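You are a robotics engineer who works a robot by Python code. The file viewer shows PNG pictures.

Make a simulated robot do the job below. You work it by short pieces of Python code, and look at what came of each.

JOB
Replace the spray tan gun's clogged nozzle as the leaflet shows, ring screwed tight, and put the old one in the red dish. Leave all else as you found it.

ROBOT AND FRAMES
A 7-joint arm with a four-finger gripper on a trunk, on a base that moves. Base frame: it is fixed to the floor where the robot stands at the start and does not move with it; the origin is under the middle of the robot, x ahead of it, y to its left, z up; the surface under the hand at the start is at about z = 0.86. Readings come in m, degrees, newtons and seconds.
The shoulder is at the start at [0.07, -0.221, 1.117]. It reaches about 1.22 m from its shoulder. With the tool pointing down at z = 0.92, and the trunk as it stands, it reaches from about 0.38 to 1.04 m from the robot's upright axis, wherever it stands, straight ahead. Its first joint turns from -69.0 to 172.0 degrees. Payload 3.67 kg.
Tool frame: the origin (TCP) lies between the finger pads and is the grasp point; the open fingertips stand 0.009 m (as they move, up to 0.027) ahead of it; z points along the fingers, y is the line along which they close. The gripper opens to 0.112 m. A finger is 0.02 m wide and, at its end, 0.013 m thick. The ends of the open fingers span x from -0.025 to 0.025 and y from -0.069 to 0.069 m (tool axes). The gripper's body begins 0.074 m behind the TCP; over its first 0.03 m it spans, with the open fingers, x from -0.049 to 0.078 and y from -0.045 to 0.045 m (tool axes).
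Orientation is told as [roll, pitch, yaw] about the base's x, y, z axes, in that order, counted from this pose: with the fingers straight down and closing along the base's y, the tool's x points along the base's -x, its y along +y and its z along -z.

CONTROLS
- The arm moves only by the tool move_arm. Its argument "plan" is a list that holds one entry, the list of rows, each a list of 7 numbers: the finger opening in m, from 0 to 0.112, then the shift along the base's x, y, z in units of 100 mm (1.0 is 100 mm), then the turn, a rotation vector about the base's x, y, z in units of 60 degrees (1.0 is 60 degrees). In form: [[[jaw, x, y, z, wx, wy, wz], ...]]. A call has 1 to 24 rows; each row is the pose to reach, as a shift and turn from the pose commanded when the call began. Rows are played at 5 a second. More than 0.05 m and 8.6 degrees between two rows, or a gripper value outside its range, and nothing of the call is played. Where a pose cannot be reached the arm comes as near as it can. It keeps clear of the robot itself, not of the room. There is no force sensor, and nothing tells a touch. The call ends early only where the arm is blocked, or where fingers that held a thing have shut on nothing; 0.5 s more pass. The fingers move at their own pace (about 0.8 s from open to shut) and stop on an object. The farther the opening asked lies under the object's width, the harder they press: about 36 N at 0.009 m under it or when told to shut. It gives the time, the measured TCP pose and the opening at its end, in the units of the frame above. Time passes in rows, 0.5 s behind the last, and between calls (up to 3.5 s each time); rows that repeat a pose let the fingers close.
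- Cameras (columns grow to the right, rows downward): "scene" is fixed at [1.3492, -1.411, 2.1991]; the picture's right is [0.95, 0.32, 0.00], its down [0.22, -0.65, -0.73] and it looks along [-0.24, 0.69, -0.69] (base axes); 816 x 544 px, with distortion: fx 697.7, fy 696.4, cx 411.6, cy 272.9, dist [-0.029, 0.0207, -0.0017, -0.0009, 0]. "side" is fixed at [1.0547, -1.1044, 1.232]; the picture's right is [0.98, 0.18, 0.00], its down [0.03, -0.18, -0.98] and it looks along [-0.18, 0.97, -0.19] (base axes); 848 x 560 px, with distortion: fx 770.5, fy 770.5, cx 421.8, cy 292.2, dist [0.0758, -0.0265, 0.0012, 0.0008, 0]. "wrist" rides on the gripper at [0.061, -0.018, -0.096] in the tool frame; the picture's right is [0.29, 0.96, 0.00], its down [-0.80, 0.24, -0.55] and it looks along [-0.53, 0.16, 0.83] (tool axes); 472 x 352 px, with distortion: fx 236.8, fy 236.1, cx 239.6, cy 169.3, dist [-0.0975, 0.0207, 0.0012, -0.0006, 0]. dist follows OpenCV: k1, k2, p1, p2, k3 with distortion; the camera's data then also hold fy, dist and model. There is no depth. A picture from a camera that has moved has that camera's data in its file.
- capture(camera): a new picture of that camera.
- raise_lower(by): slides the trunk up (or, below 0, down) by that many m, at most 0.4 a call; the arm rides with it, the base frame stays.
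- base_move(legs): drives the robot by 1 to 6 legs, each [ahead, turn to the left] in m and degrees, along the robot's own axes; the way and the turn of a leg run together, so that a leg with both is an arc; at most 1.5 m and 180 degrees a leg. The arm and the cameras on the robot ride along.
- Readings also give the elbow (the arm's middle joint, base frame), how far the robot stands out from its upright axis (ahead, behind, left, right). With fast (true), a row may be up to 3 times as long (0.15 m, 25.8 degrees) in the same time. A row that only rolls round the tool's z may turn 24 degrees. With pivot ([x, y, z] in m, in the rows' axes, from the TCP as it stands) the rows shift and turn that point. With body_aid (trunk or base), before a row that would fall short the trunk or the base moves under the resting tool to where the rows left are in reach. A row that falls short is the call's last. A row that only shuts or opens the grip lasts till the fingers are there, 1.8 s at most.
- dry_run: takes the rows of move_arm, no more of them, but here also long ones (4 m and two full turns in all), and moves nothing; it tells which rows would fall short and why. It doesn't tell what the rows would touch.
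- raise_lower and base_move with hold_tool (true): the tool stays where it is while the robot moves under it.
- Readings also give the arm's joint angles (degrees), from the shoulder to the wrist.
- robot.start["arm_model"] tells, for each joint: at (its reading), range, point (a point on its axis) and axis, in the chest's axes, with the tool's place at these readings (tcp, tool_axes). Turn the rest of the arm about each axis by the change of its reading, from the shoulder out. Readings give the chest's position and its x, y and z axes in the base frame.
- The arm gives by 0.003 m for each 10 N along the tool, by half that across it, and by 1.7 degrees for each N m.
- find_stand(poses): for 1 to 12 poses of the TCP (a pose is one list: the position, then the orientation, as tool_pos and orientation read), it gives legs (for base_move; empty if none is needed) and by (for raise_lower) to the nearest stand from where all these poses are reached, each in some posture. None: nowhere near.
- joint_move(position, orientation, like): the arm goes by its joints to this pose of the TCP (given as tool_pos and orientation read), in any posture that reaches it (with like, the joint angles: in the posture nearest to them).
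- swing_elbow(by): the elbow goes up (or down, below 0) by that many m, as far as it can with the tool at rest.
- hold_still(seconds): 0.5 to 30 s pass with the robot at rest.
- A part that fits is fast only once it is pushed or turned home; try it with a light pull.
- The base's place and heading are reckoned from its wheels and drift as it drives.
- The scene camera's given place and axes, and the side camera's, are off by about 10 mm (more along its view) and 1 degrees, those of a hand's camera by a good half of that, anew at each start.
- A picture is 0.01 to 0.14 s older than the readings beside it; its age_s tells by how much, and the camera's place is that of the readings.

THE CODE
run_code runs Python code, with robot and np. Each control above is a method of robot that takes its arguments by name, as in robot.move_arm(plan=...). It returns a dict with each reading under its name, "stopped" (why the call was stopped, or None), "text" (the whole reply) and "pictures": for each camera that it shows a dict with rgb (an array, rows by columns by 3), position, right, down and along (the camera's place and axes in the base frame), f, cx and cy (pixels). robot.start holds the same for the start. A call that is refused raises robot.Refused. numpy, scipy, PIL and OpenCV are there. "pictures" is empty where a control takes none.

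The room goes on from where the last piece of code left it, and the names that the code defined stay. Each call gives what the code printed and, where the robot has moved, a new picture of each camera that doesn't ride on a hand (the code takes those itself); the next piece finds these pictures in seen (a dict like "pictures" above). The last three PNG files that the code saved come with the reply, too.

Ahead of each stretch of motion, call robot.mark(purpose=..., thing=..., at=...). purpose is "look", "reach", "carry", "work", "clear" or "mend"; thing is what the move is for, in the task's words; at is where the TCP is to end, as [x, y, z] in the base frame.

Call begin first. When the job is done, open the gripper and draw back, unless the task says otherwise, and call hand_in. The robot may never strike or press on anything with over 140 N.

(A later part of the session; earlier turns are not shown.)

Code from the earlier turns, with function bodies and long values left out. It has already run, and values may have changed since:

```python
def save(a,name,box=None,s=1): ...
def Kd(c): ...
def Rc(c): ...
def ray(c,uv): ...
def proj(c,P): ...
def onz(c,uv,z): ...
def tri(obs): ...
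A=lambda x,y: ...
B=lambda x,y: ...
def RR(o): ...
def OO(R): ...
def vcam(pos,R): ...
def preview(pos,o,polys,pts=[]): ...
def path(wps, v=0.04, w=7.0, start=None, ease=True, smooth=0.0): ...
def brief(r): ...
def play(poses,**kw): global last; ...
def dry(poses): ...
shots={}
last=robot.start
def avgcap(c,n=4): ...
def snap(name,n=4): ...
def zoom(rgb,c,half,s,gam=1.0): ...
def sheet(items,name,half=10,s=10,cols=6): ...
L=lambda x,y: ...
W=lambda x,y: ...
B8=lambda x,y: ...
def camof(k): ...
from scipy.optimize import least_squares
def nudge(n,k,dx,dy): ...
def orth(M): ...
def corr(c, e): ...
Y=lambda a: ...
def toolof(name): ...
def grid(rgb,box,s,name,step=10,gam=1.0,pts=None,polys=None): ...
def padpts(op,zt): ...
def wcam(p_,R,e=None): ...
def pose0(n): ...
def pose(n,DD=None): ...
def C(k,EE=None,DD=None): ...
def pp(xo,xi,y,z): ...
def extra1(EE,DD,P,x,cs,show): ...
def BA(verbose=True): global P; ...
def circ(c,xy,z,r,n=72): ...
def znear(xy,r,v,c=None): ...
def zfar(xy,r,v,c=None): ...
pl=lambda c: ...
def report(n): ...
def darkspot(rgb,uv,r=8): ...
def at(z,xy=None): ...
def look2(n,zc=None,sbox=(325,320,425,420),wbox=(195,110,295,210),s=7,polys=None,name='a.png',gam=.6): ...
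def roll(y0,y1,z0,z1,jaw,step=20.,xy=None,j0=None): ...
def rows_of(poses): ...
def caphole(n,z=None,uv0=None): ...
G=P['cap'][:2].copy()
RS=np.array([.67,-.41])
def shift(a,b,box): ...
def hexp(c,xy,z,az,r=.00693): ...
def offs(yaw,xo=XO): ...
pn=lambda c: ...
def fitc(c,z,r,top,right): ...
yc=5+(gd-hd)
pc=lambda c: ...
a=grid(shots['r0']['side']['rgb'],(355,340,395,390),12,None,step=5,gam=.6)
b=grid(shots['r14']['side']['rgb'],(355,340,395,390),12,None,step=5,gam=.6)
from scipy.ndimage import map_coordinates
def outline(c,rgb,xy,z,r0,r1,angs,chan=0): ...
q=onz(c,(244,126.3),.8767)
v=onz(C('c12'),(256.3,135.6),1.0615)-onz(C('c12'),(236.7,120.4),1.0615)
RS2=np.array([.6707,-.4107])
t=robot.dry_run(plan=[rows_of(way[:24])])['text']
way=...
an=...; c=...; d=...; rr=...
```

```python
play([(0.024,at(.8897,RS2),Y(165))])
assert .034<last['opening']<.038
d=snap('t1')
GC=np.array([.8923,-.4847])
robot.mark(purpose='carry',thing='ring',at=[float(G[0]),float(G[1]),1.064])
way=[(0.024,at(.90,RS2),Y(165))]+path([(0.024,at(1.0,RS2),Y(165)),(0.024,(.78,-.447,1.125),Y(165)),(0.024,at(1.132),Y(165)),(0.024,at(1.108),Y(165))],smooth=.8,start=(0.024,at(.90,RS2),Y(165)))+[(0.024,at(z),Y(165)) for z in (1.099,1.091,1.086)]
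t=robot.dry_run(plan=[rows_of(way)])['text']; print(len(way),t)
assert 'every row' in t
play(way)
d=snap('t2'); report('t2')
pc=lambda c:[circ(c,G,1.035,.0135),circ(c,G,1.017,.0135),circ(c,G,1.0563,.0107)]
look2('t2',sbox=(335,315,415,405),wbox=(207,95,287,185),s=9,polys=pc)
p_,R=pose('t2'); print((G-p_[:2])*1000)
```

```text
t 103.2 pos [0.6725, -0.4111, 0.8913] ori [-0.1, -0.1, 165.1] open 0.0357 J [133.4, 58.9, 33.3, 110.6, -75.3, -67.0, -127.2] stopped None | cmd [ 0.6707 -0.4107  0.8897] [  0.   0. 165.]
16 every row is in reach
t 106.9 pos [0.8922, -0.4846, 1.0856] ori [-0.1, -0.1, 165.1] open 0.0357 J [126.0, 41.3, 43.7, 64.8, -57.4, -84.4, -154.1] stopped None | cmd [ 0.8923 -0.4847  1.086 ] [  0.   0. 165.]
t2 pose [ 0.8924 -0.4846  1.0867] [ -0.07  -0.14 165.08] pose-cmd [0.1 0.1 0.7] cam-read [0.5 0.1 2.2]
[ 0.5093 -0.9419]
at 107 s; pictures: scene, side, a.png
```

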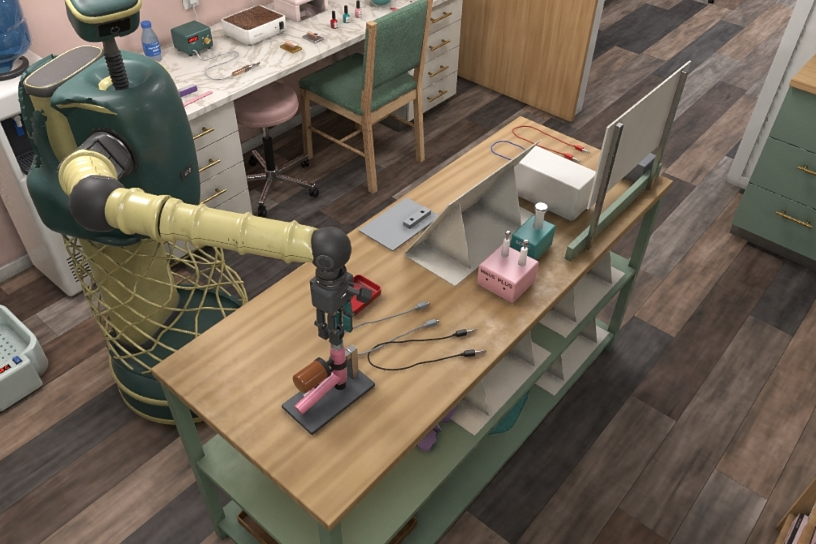

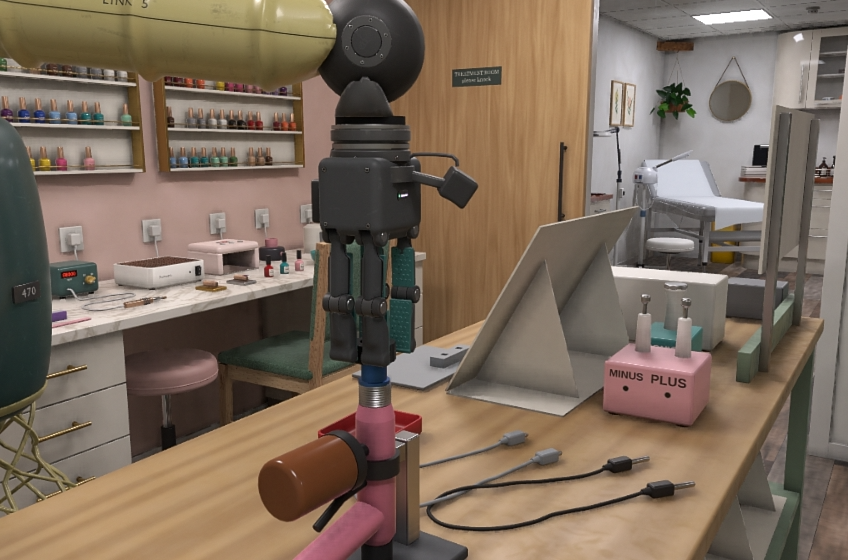

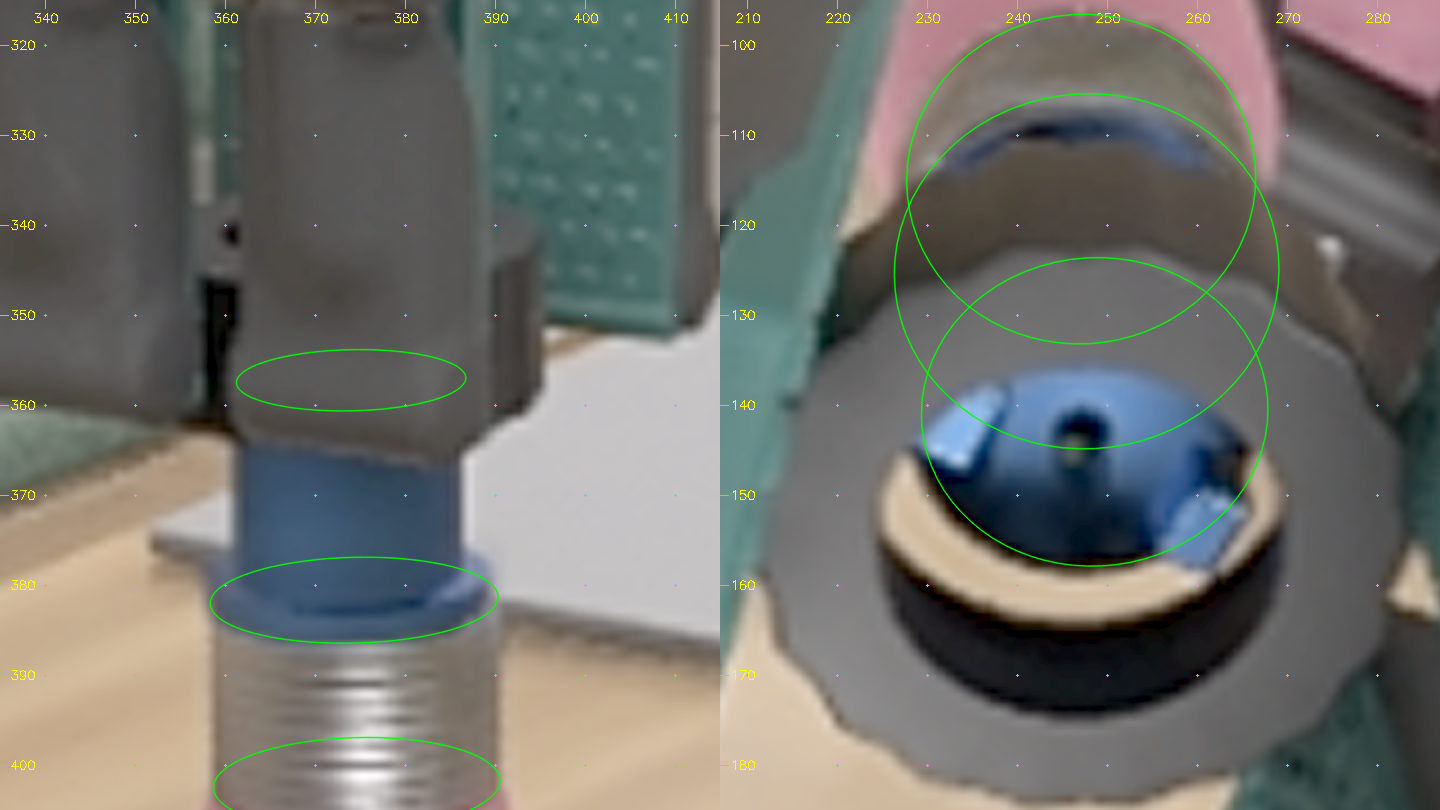

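```python
c=C('t2'); p_,R=pose('t2')
def fit4(c,z,ext,r0=.011):
    f=lambda x:(lambda q:np.array([q[:,0].min(),q[:,0].max(),q[:,1].min(),q[:,1].max()])-ext)(circ(c,x[:2],z,x[2],360))
    return least_squares(f,np.r_[G,r0],x_scale=.001).x
for zb_ in (1.054,1.055,1.056):
    x=fit4(c,zb_+.016,(224.4,269.6,135.8,174.6)); cp=onz(c,(247,143),1.0563)
    cc=circ(C('side'),G,zb_,.0185,360); k=np.argmin(np.abs(cc[:,0]-360)+100*(cc[:,1]<cc[:,1].mean()))
    print(zb_,'hole r',x[2],'cap-ring',(cp[:2]-x[:2])*1000,'side v at u=360',cc[k],'right',cc[:,0].max())
a=grid(shots['r4']['side']['rgb'],(350,360,405,410),12,None,step=5,gam=.6); b=grid(shots['t2']['side']['rgb'],(350,330,405,380),12,None,step=5,gam=.6); save(np.hstack([a,b]),'a.png')
print(shift(shots['r4']['side']['rgb'][28:],shots['t2']['side']['rgb'],(330,285,415,355)), proj(C('side'),[at(1.05,G),at(1.078,G)]))
```

```text
1.054 hole r 0.011534315398809454 cap-ring [ 0.4304 -0.2676] side v at u=360 [359.8587 364.8186] right 396.0041568935363
1.055 hole r 0.011423306223541327 cap-ring [-0.1657 -0.3131] side v at u=360 [360.1428 363.7031] right 395.9935091860255
1.056 hole r 0.011312297048281187 cap-ring [-0.7619 -0.3586] side v at u=360 [360.1223 362.526 ] right 395.9828501287251
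(array([-0.6907, -4.5974], dtype=float32), 0.86) [[374.0795 364.3844]
 [373.6139 332.0193]]
at 107 s; pictures: a.png
```

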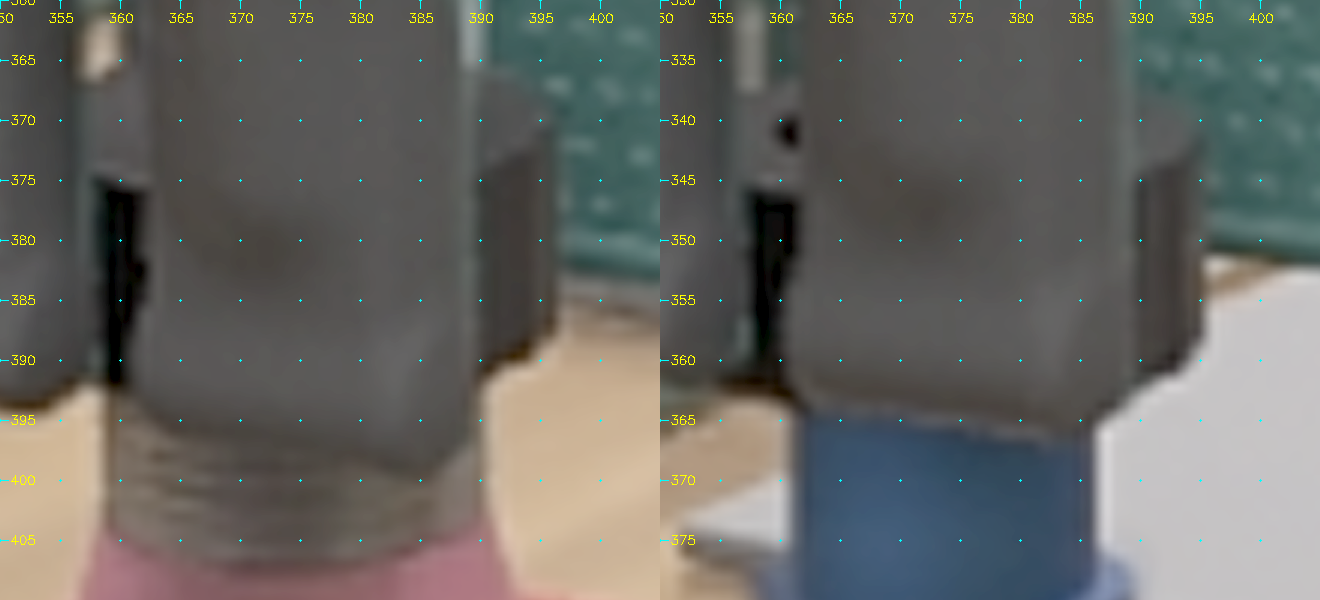

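```python
GC=np.array([.8924,-.4851])
play([(0.024,at(z),Y(165)) for z in (1.082,1.078,1.074,1.070)])
d=snap('t3'); report('t3'); uv=caphole('t3')
look2('t3',sbox=(335,325,415,415),wbox=(207,100,287,190),s=9)
s_,_=shift(shots['t2']['side']['rgb'],d['side']['rgb'],(330,270,415,345)); print(s_)
if s_[1]>17.3:
    play([(0.024,at(z),Y(165)) for z in (1.067,1.0645,1.0625)])
    d=snap('t4'); report('t4'); uv=caphole('t4')
    look2('t4',sbox=(335,325,415,415),wbox=(207,100,287,190),s=9,name='b.png')
    print(shift(shots['t3']['side']['rgb'],d['side']['rgb'],(330,290,415,365)))
```

```text
t 107.9 pos [0.8912, -0.4873, 1.0696] ori [-0.1, -0.2, 165.1] open 0.0357 J [125.3, 41.5, 43.3, 65.4, -57.5, -83.1, -154.0] stopped None | cmd [ 0.8924 -0.4851  1.07  ] [  0.   0. 165.]
t3 pose [ 0.8919 -0.4866  1.0691] [ -0.08  -0.22 165.09] pose-cmd [-0.5 -1.5 -0.9] cam-read [ 1.4  1.4 -1. ]
hole [245.9527 158.3218] [ 0.892  -0.4858  1.0563] rel tcp [  0.1   0.8 -12.8]
[ 0.4649 19.2399]
t 108.8 pos [0.8931, -0.4855, 1.0647] ori [-0.1, -0.1, 165.1] open 0.0357 J [125.1, 41.5, 43.2, 65.6, -57.5, -82.6, -154.0] stopped None | cmd [ 0.8924 -0.4851  1.0625] [  0.   0. 165.]
t4 pose [ 0.8935 -0.4853  1.0651] [ -0.08  -0.14 165.1 ] pose-cmd [ 1.1 -0.2  2.6] cam-read [0.8 0.4 0.9]
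hole [247.5291 164.3636] [ 0.8927 -0.4852  1.0563] rel tcp [-0.8  0.1 -8.9]
(array([0.4321, 5.3765], dtype=float32), 0.964)
at 109 s; pictures: scene, side, a.png, b.png
```

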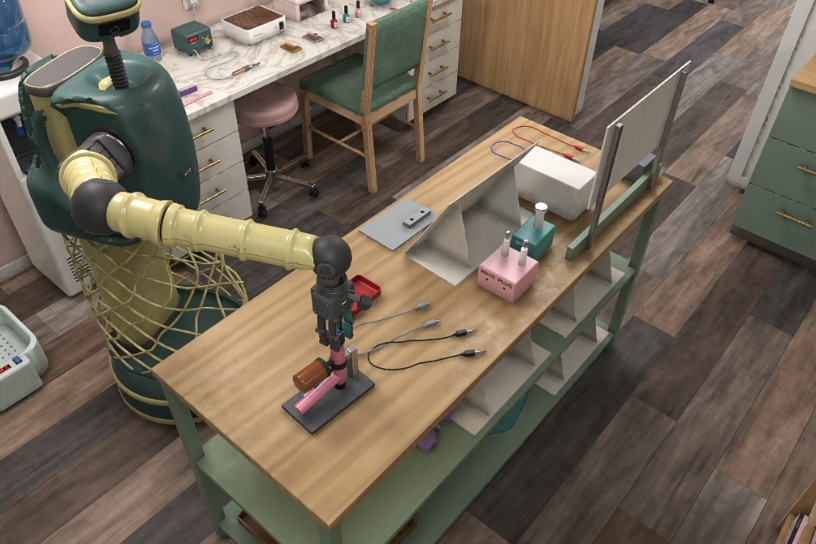

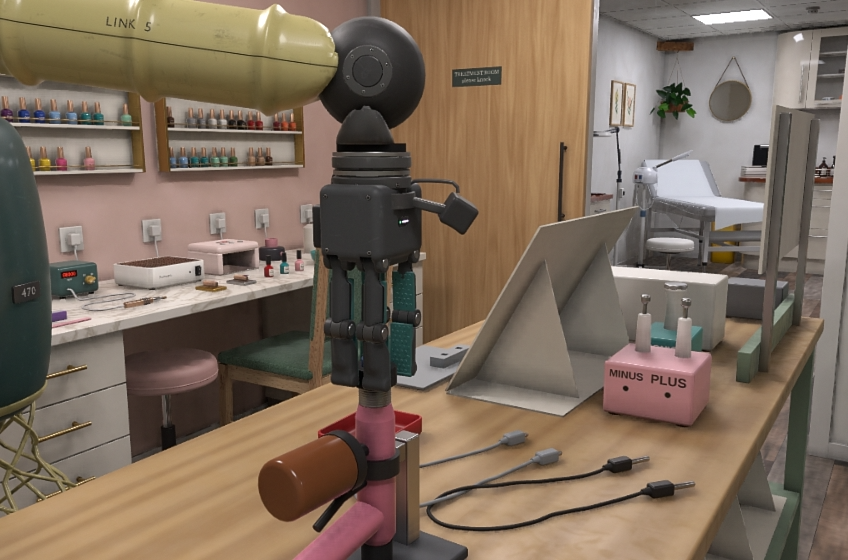

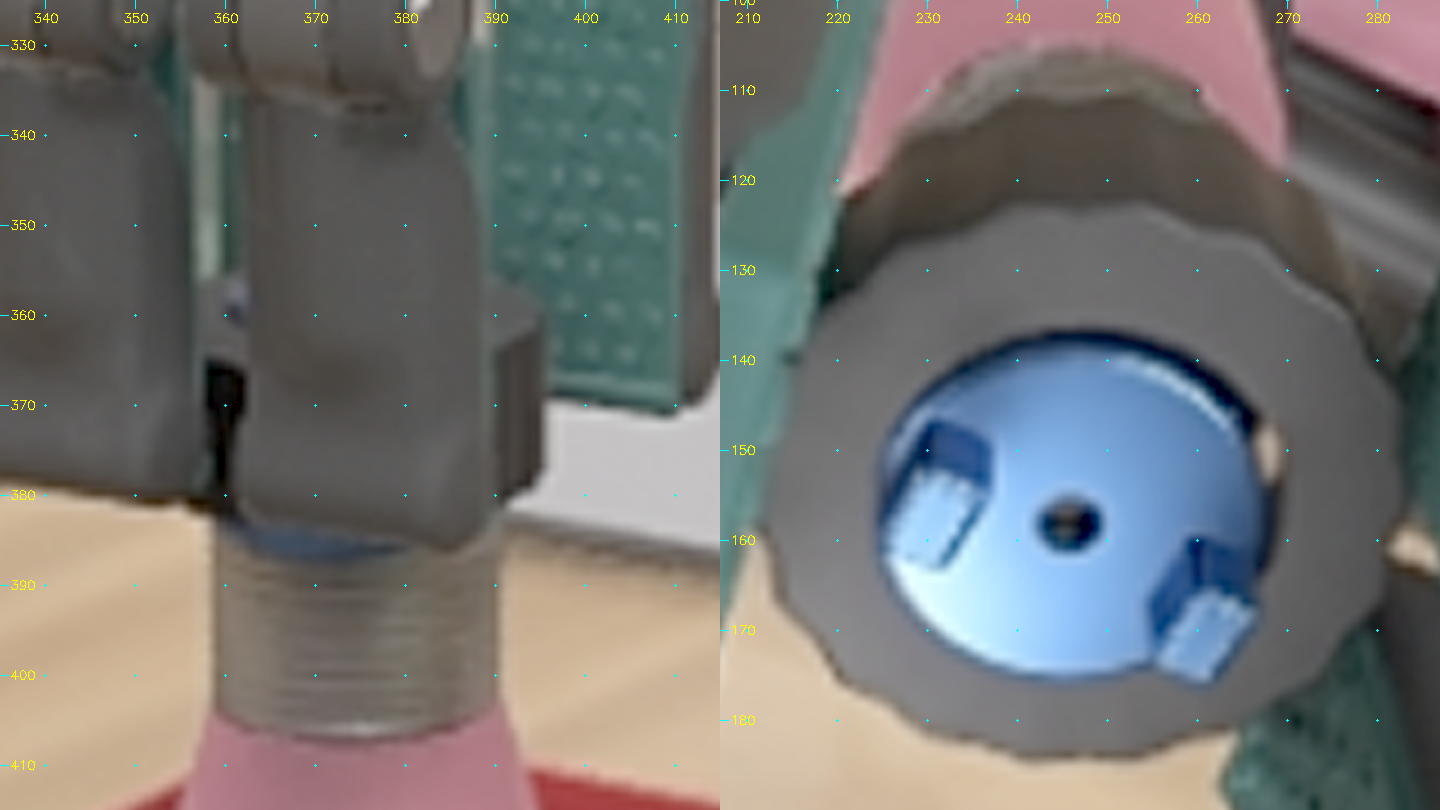

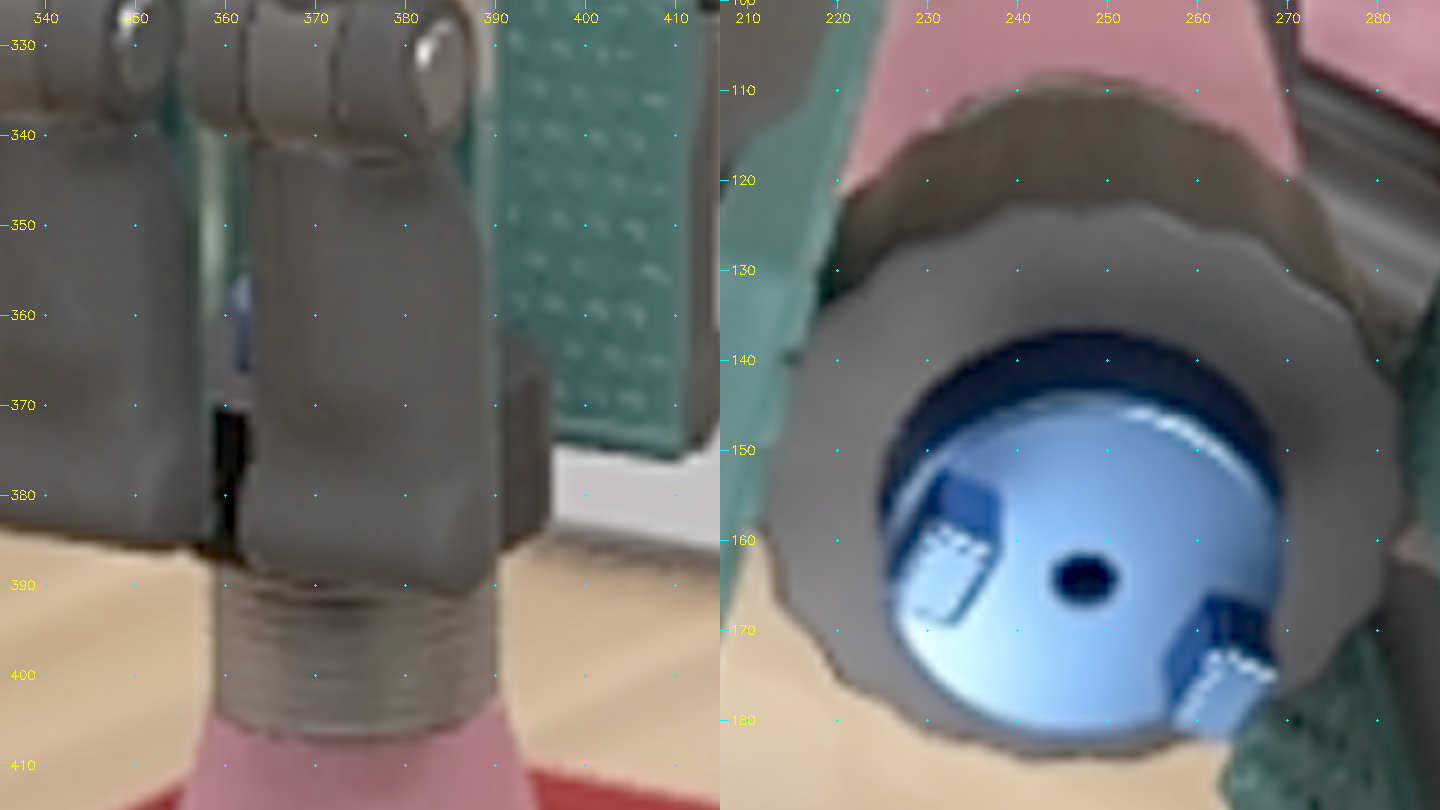

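```python
GC=np.array([.8921,-.4845])
robot.mark(purpose='work',thing='ring',at=[float(G[0]),float(G[1]),1.063])
play(roll(165,75,1.0625,1.0622,0.024))
d=snap('t5'); report('t5'); uv=caphole('t5')
def horns(c,az=64.7):
    out=[]
    e=np.array([np.cos(np.radians(az)),np.sin(np.radians(az))]); f=np.array([-e[1],e[0]])
    for s in (-1,1):
        out.append(proj(c,[at(1.0612,G+s*e*(.008+a)+f*b) for a,b in ((-.002,-.0027),(.002,-.0027),(.002,.0027),(-.002,.0027),(-.002,-.0027))]))
    return out
zt=znear(G,.0185,377.6); zb=znear(G,.0185,396.7); print(zt,zb)
ph=lambda c:horns(c)+[circ(c,G,zb,.0185)]
look2('t5',sbox=(335,325,415,415),wbox=(207,105,287,195),s=9,polys=ph)
print(shift(shots['t4']['side']['rgb'],d['side']['rgb'],(335,30,425,135)))
```

```text
t 110.4 pos [0.8926, -0.4856, 1.0642] ori [-0.3, 0.0, 74.9] open 0.0357 J [129.9, 37.0, 30.6, 66.1, -47.9, -77.2, -67.4] stopped None | cmd [ 0.8921 -0.4845  1.0622] [ 0.  0. 75.]
t5 pose [ 0.8932 -0.4855  1.0647] [-0.3 -0.  75. ] pose-cmd [ 1.1 -1.   2.5] cam-read [1.2 0.2 1. ]
hole [247.1941 164.6354] [ 0.8934 -0.4848  1.0563] rel tcp [ 0.3  0.7 -8.4]
1.0440977494444939 1.0277899679326545
(array([-3.0987,  0.6696], dtype=float32), 0.961)
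at 110 s; pictures: scene, side, a.png
```

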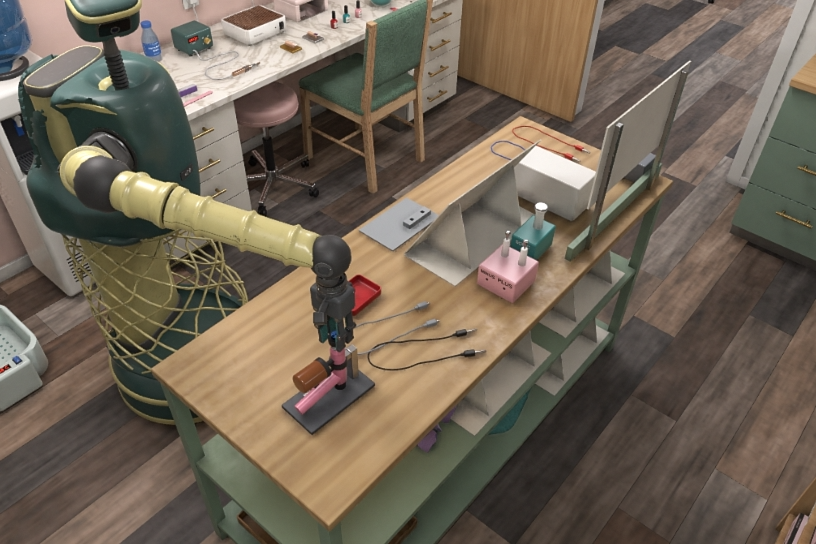

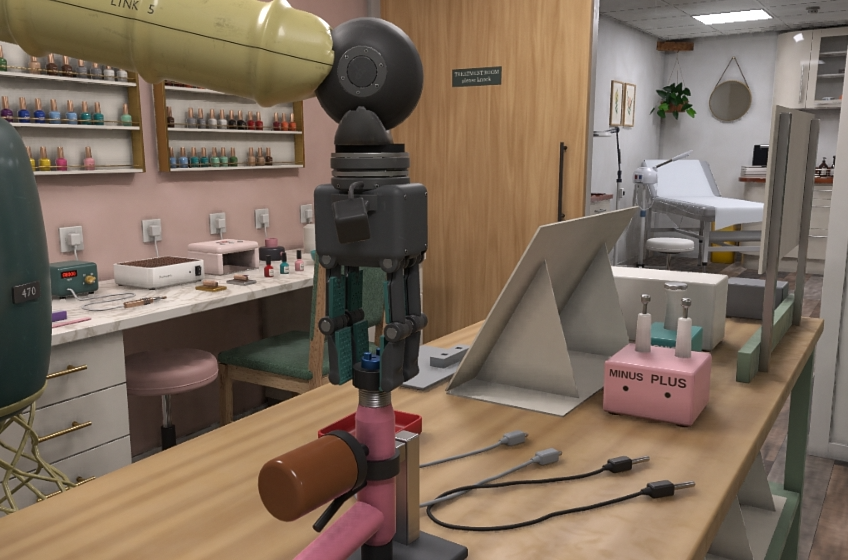

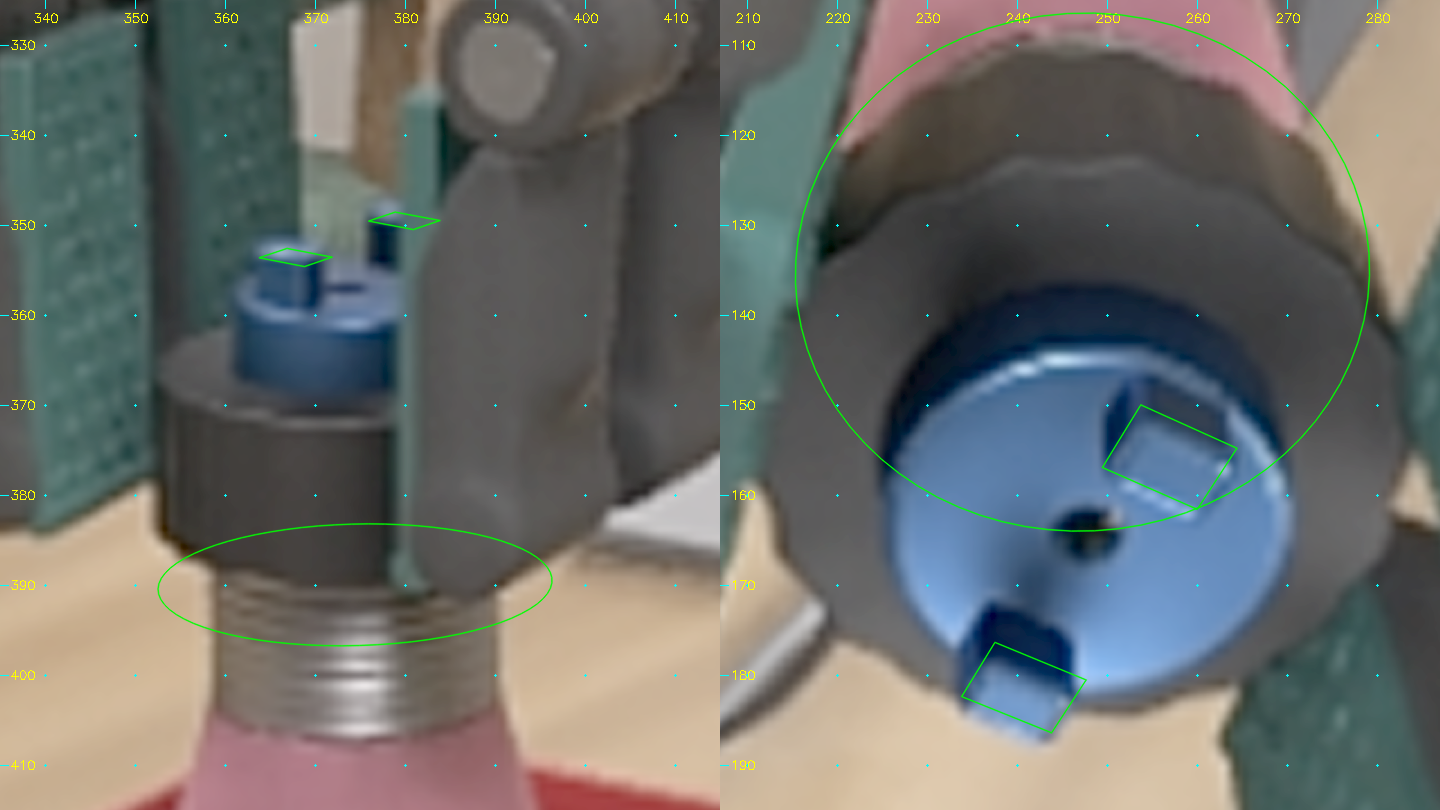

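```python
play(roll(75,-175,1.0622,1.0618,0.024))
d=snap('t6'); report('t6'); uv=caphole('t6')
look2('t6',sbox=(335,325,415,415),wbox=(207,105,287,195),s=9,polys=ph)
```

```text
t 113.5 pos [0.8935, -0.4851, 1.0628] ori [0.2, 0.3, -174.8] open 0.0357 J [133.3, 10.0, -17.0, 66.1, 6.2, -66.4, 153.6] stopped None | cmd [ 0.8921 -0.4845  1.0618] [   0.    0. -175.]
t6 pose [ 0.8926 -0.4844  1.0631] [   0.16    0.29 -174.83] pose-cmd [0.5 0.1 1.3] cam-read [-1.8  1.3  0.5]
hole [247.7415 166.3584] [ 0.8921 -0.4847  1.0563] rel tcp [-0.6 -0.2 -6.8]
at 113 s; pictures: scene, side, a.png
```

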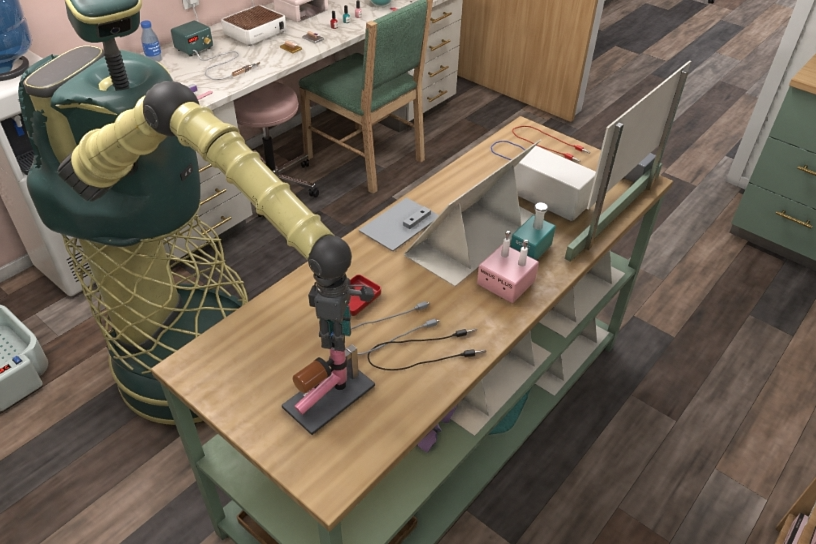

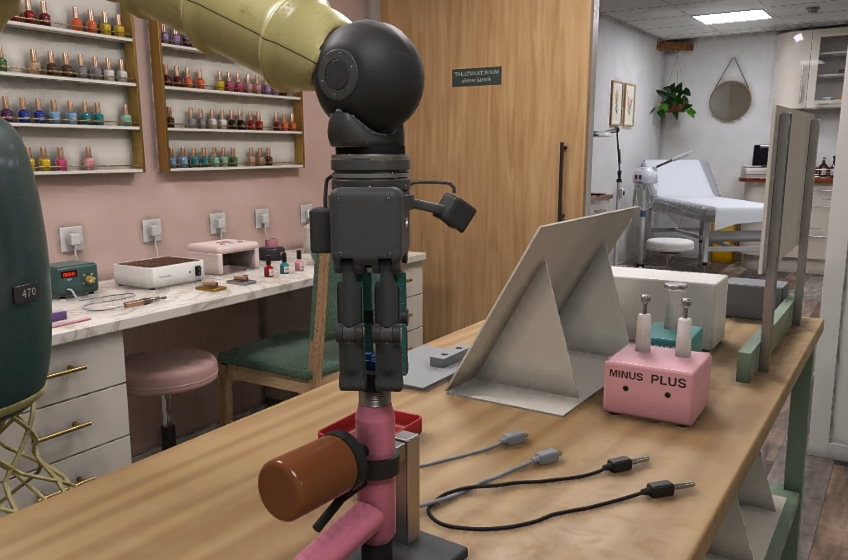

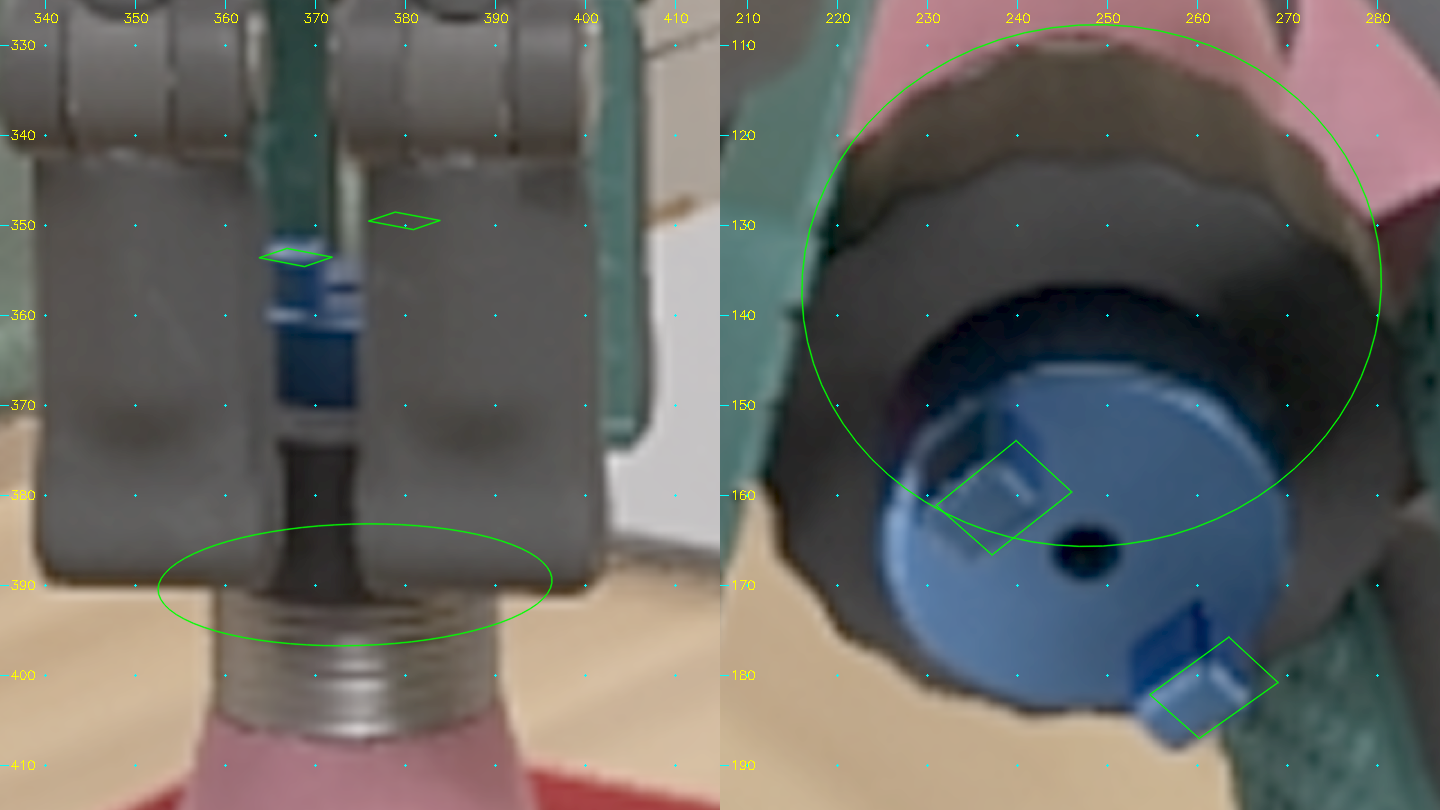

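```python
def regrip(y0,y1,z):
    robot.mark(purpose='reach',thing='ring',at=[float(G[0]),float(G[1]),z])
    play([(0.054,at(z),Y(y0))]+roll(y0,y1,z,z,0.054,step=23))
regrip(-175,165,1.0625)
d=snap('t7'); report('t7'); uv=caphole('t7')
look2('t7',sbox=(335,325,415,415),wbox=(207,105,287,195),s=9,polys=ph)
robot.mark(purpose='work',thing='ring',at=[float(G[0]),float(G[1]),1.060])
play([(0.024,at(1.0625),Y(165))]+roll(165,-175,1.0625,1.0605,0.024))
d=snap('t8'); report('t8'); uv=caphole('t8')
look2('t8',sbox=(335,325,415,415),wbox=(207,105,287,195),s=9,polys=ph,name='b.png')
```

```text
t 117.5 pos [0.8921, -0.4829, 1.0616] ori [0.2, -0.3, 165.1] open 0.0536 J [124.7, 41.8, 43.9, 65.9, -58.4, -82.9, -153.4] stopped None | cmd [ 0.8921 -0.4845  1.0625] [  0.   0. 165.]
t7 pose [ 0.8928 -0.4832  1.0627] [  0.19  -0.24 165.13] pose-cmd [0.7 1.3 0.2] cam-read [ 1.5 -0.5  2.3]
hole [249.1672 166.6628] [ 0.8922 -0.4838  1.0563] rel tcp [-0.6 -0.7 -6.4]
t 122.2 pos [0.8917, -0.4863, 1.0598] ori [0.1, 0.1, -175.1] open 0.0357 J [133.2, 10.1, -16.7, 66.3, 5.8, -66.2, 154.1] stopped None | cmd [ 0.8921 -0.4845  1.0605] [   0.    0. -175.]
t8 pose [ 0.8919 -0.4854  1.0602] [   0.15    0.16 -175.15] pose-cmd [-0.2 -0.9 -0.3] cam-read [0.5 1.8 0.7]
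hole [248.3809 169.0822] [ 0.8918 -0.4857  1.0563] rel tcp [-0.1 -0.3 -3.9]
at 122 s; pictures: scene, side, a.png, b.png
```

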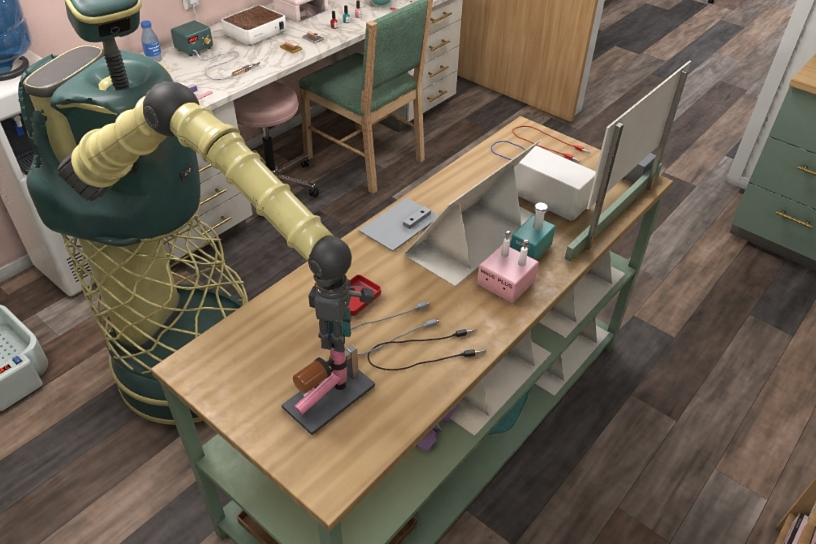

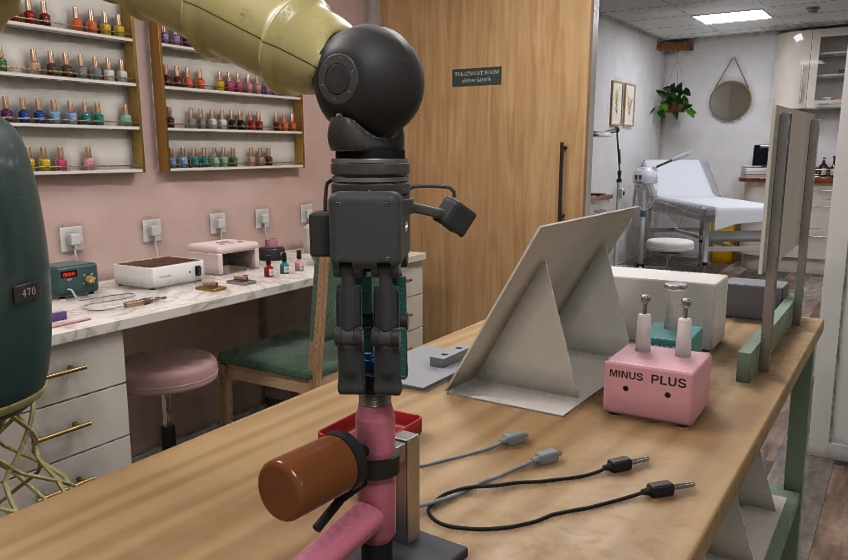

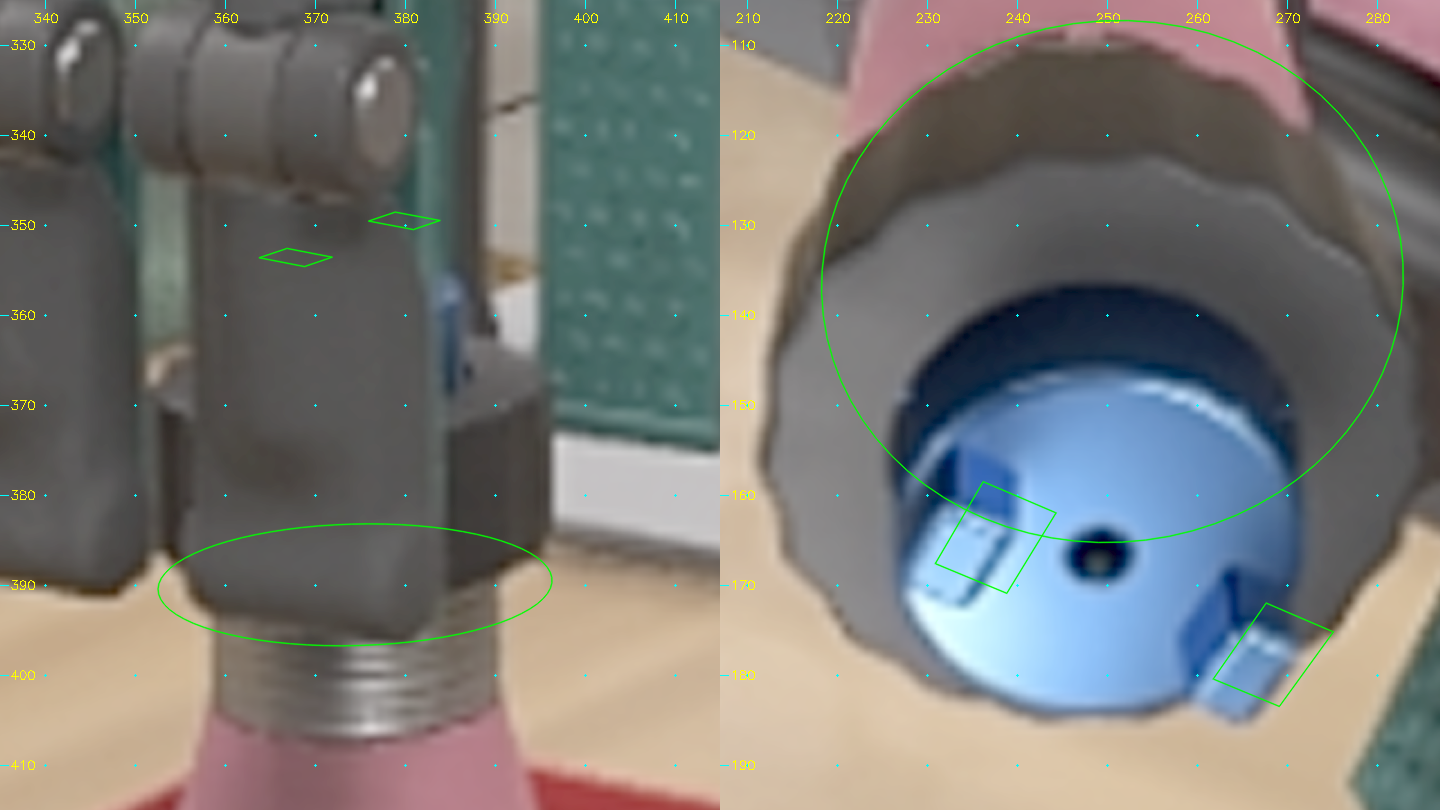

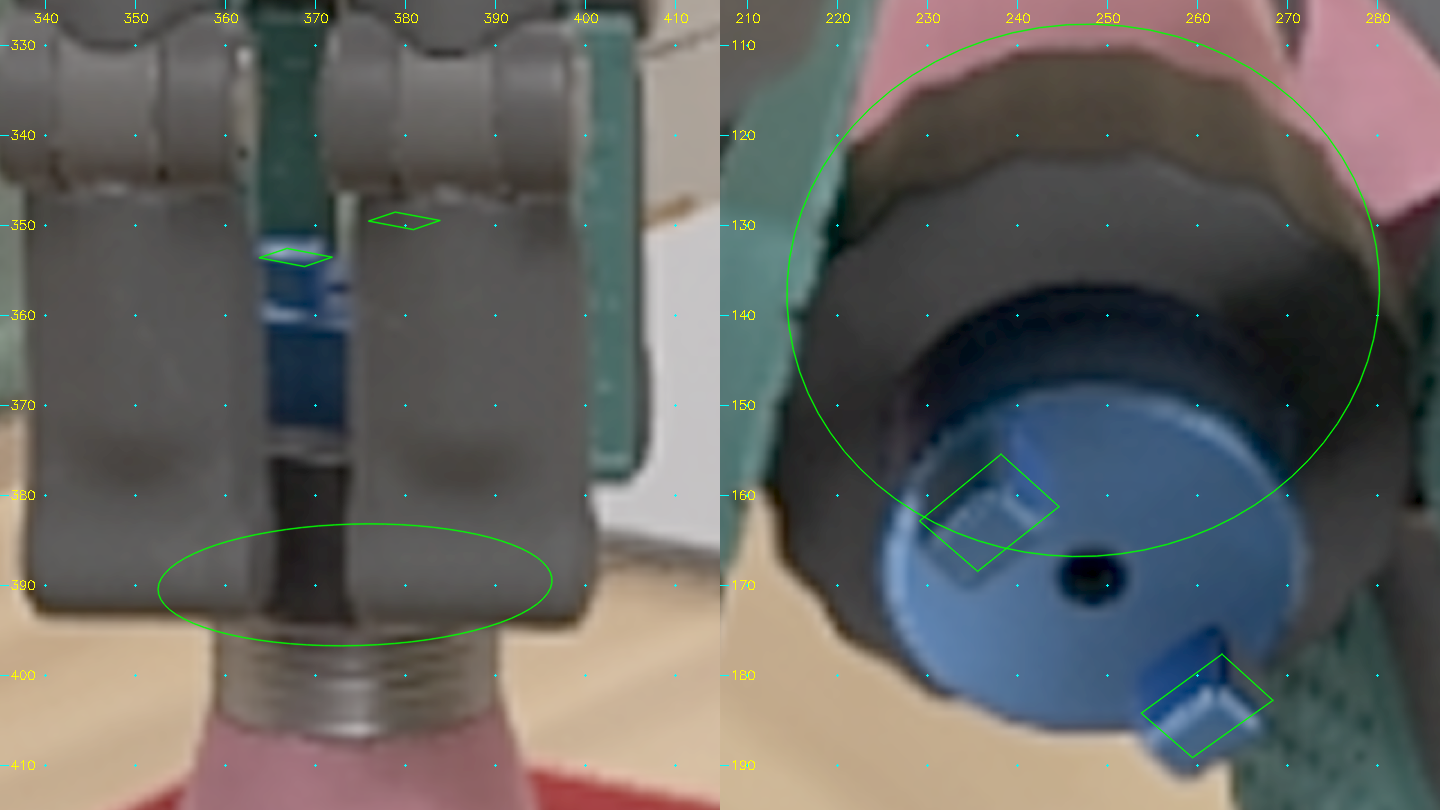

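```python
regrip(-175,85,1.0595)
robot.mark(purpose='work',thing='ring',at=[float(G[0]),float(G[1]),1.058])
play([(0.024,at(1.0595),Y(85))]+roll(85,-175,1.0595,1.058,0.024))
d=snap('t9'); report('t9'); uv=caphole('t9')
look2('t9',sbox=(335,325,415,415),wbox=(207,105,287,195),s=9,polys=ph)
regrip(-175,65,1.058)
d=snap('t10'); report('t10'); uv=caphole('t10')
look2('t10',sbox=(335,325,415,415),wbox=(207,105,287,195),s=9,polys=ph,name='b.png')
```

```text
t 125.7 pos [0.8925, -0.485, 1.0584] ori [0.1, 0.0, 85.3] open 0.0542 J [128.6, 38.0, 33.2, 66.1, -50.0, -78.1, -76.8] stopped None | cmd [ 0.8921 -0.4845  1.0595] [ 0.  0. 85.]
t 129.3 pos [0.8923, -0.4865, 1.0565] ori [0.2, -0.1, -175.1] open 0.0356 J [133.0, 10.5, -16.2, 66.1, 5.2, -66.3, 154.3] stopped None | cmd [ 0.8921 -0.4845  1.058 ] [   0.    0. -175.]
t9 pose [ 0.8925 -0.4861  1.0578] [   0.16   -0.08 -175.05] pose-cmd [ 0.4 -1.6 -0.2] cam-read [0.4 0.9 2.5]
hole [248.3233 172.1199] [ 0.8923 -0.4863  1.0563] rel tcp [-0.2 -0.2 -1.5]
t 132.8 pos [0.8925, -0.4839, 1.0574] ori [0.1, 0.1, 65.4] open 0.0536 J [129.7, 36.5, 29.6, 66.2, -47.1, -76.6, -58.1] stopped None | cmd [ 0.8921 -0.4845  1.058 ] [ 0.  0. 65.]
t10 pose [ 0.8932 -0.4838  1.0576] [ 0.06  0.08 65.38] pose-cmd [ 1.1  0.7 -0.4] cam-read [1.5 0.2 0.4]
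hole [247.4216 170.4525] [ 0.8934 -0.4846  1.0563] rel tcp [ 0.2 -0.8 -1.3]
at 133 s; pictures: scene, side, a.png, b.png
```

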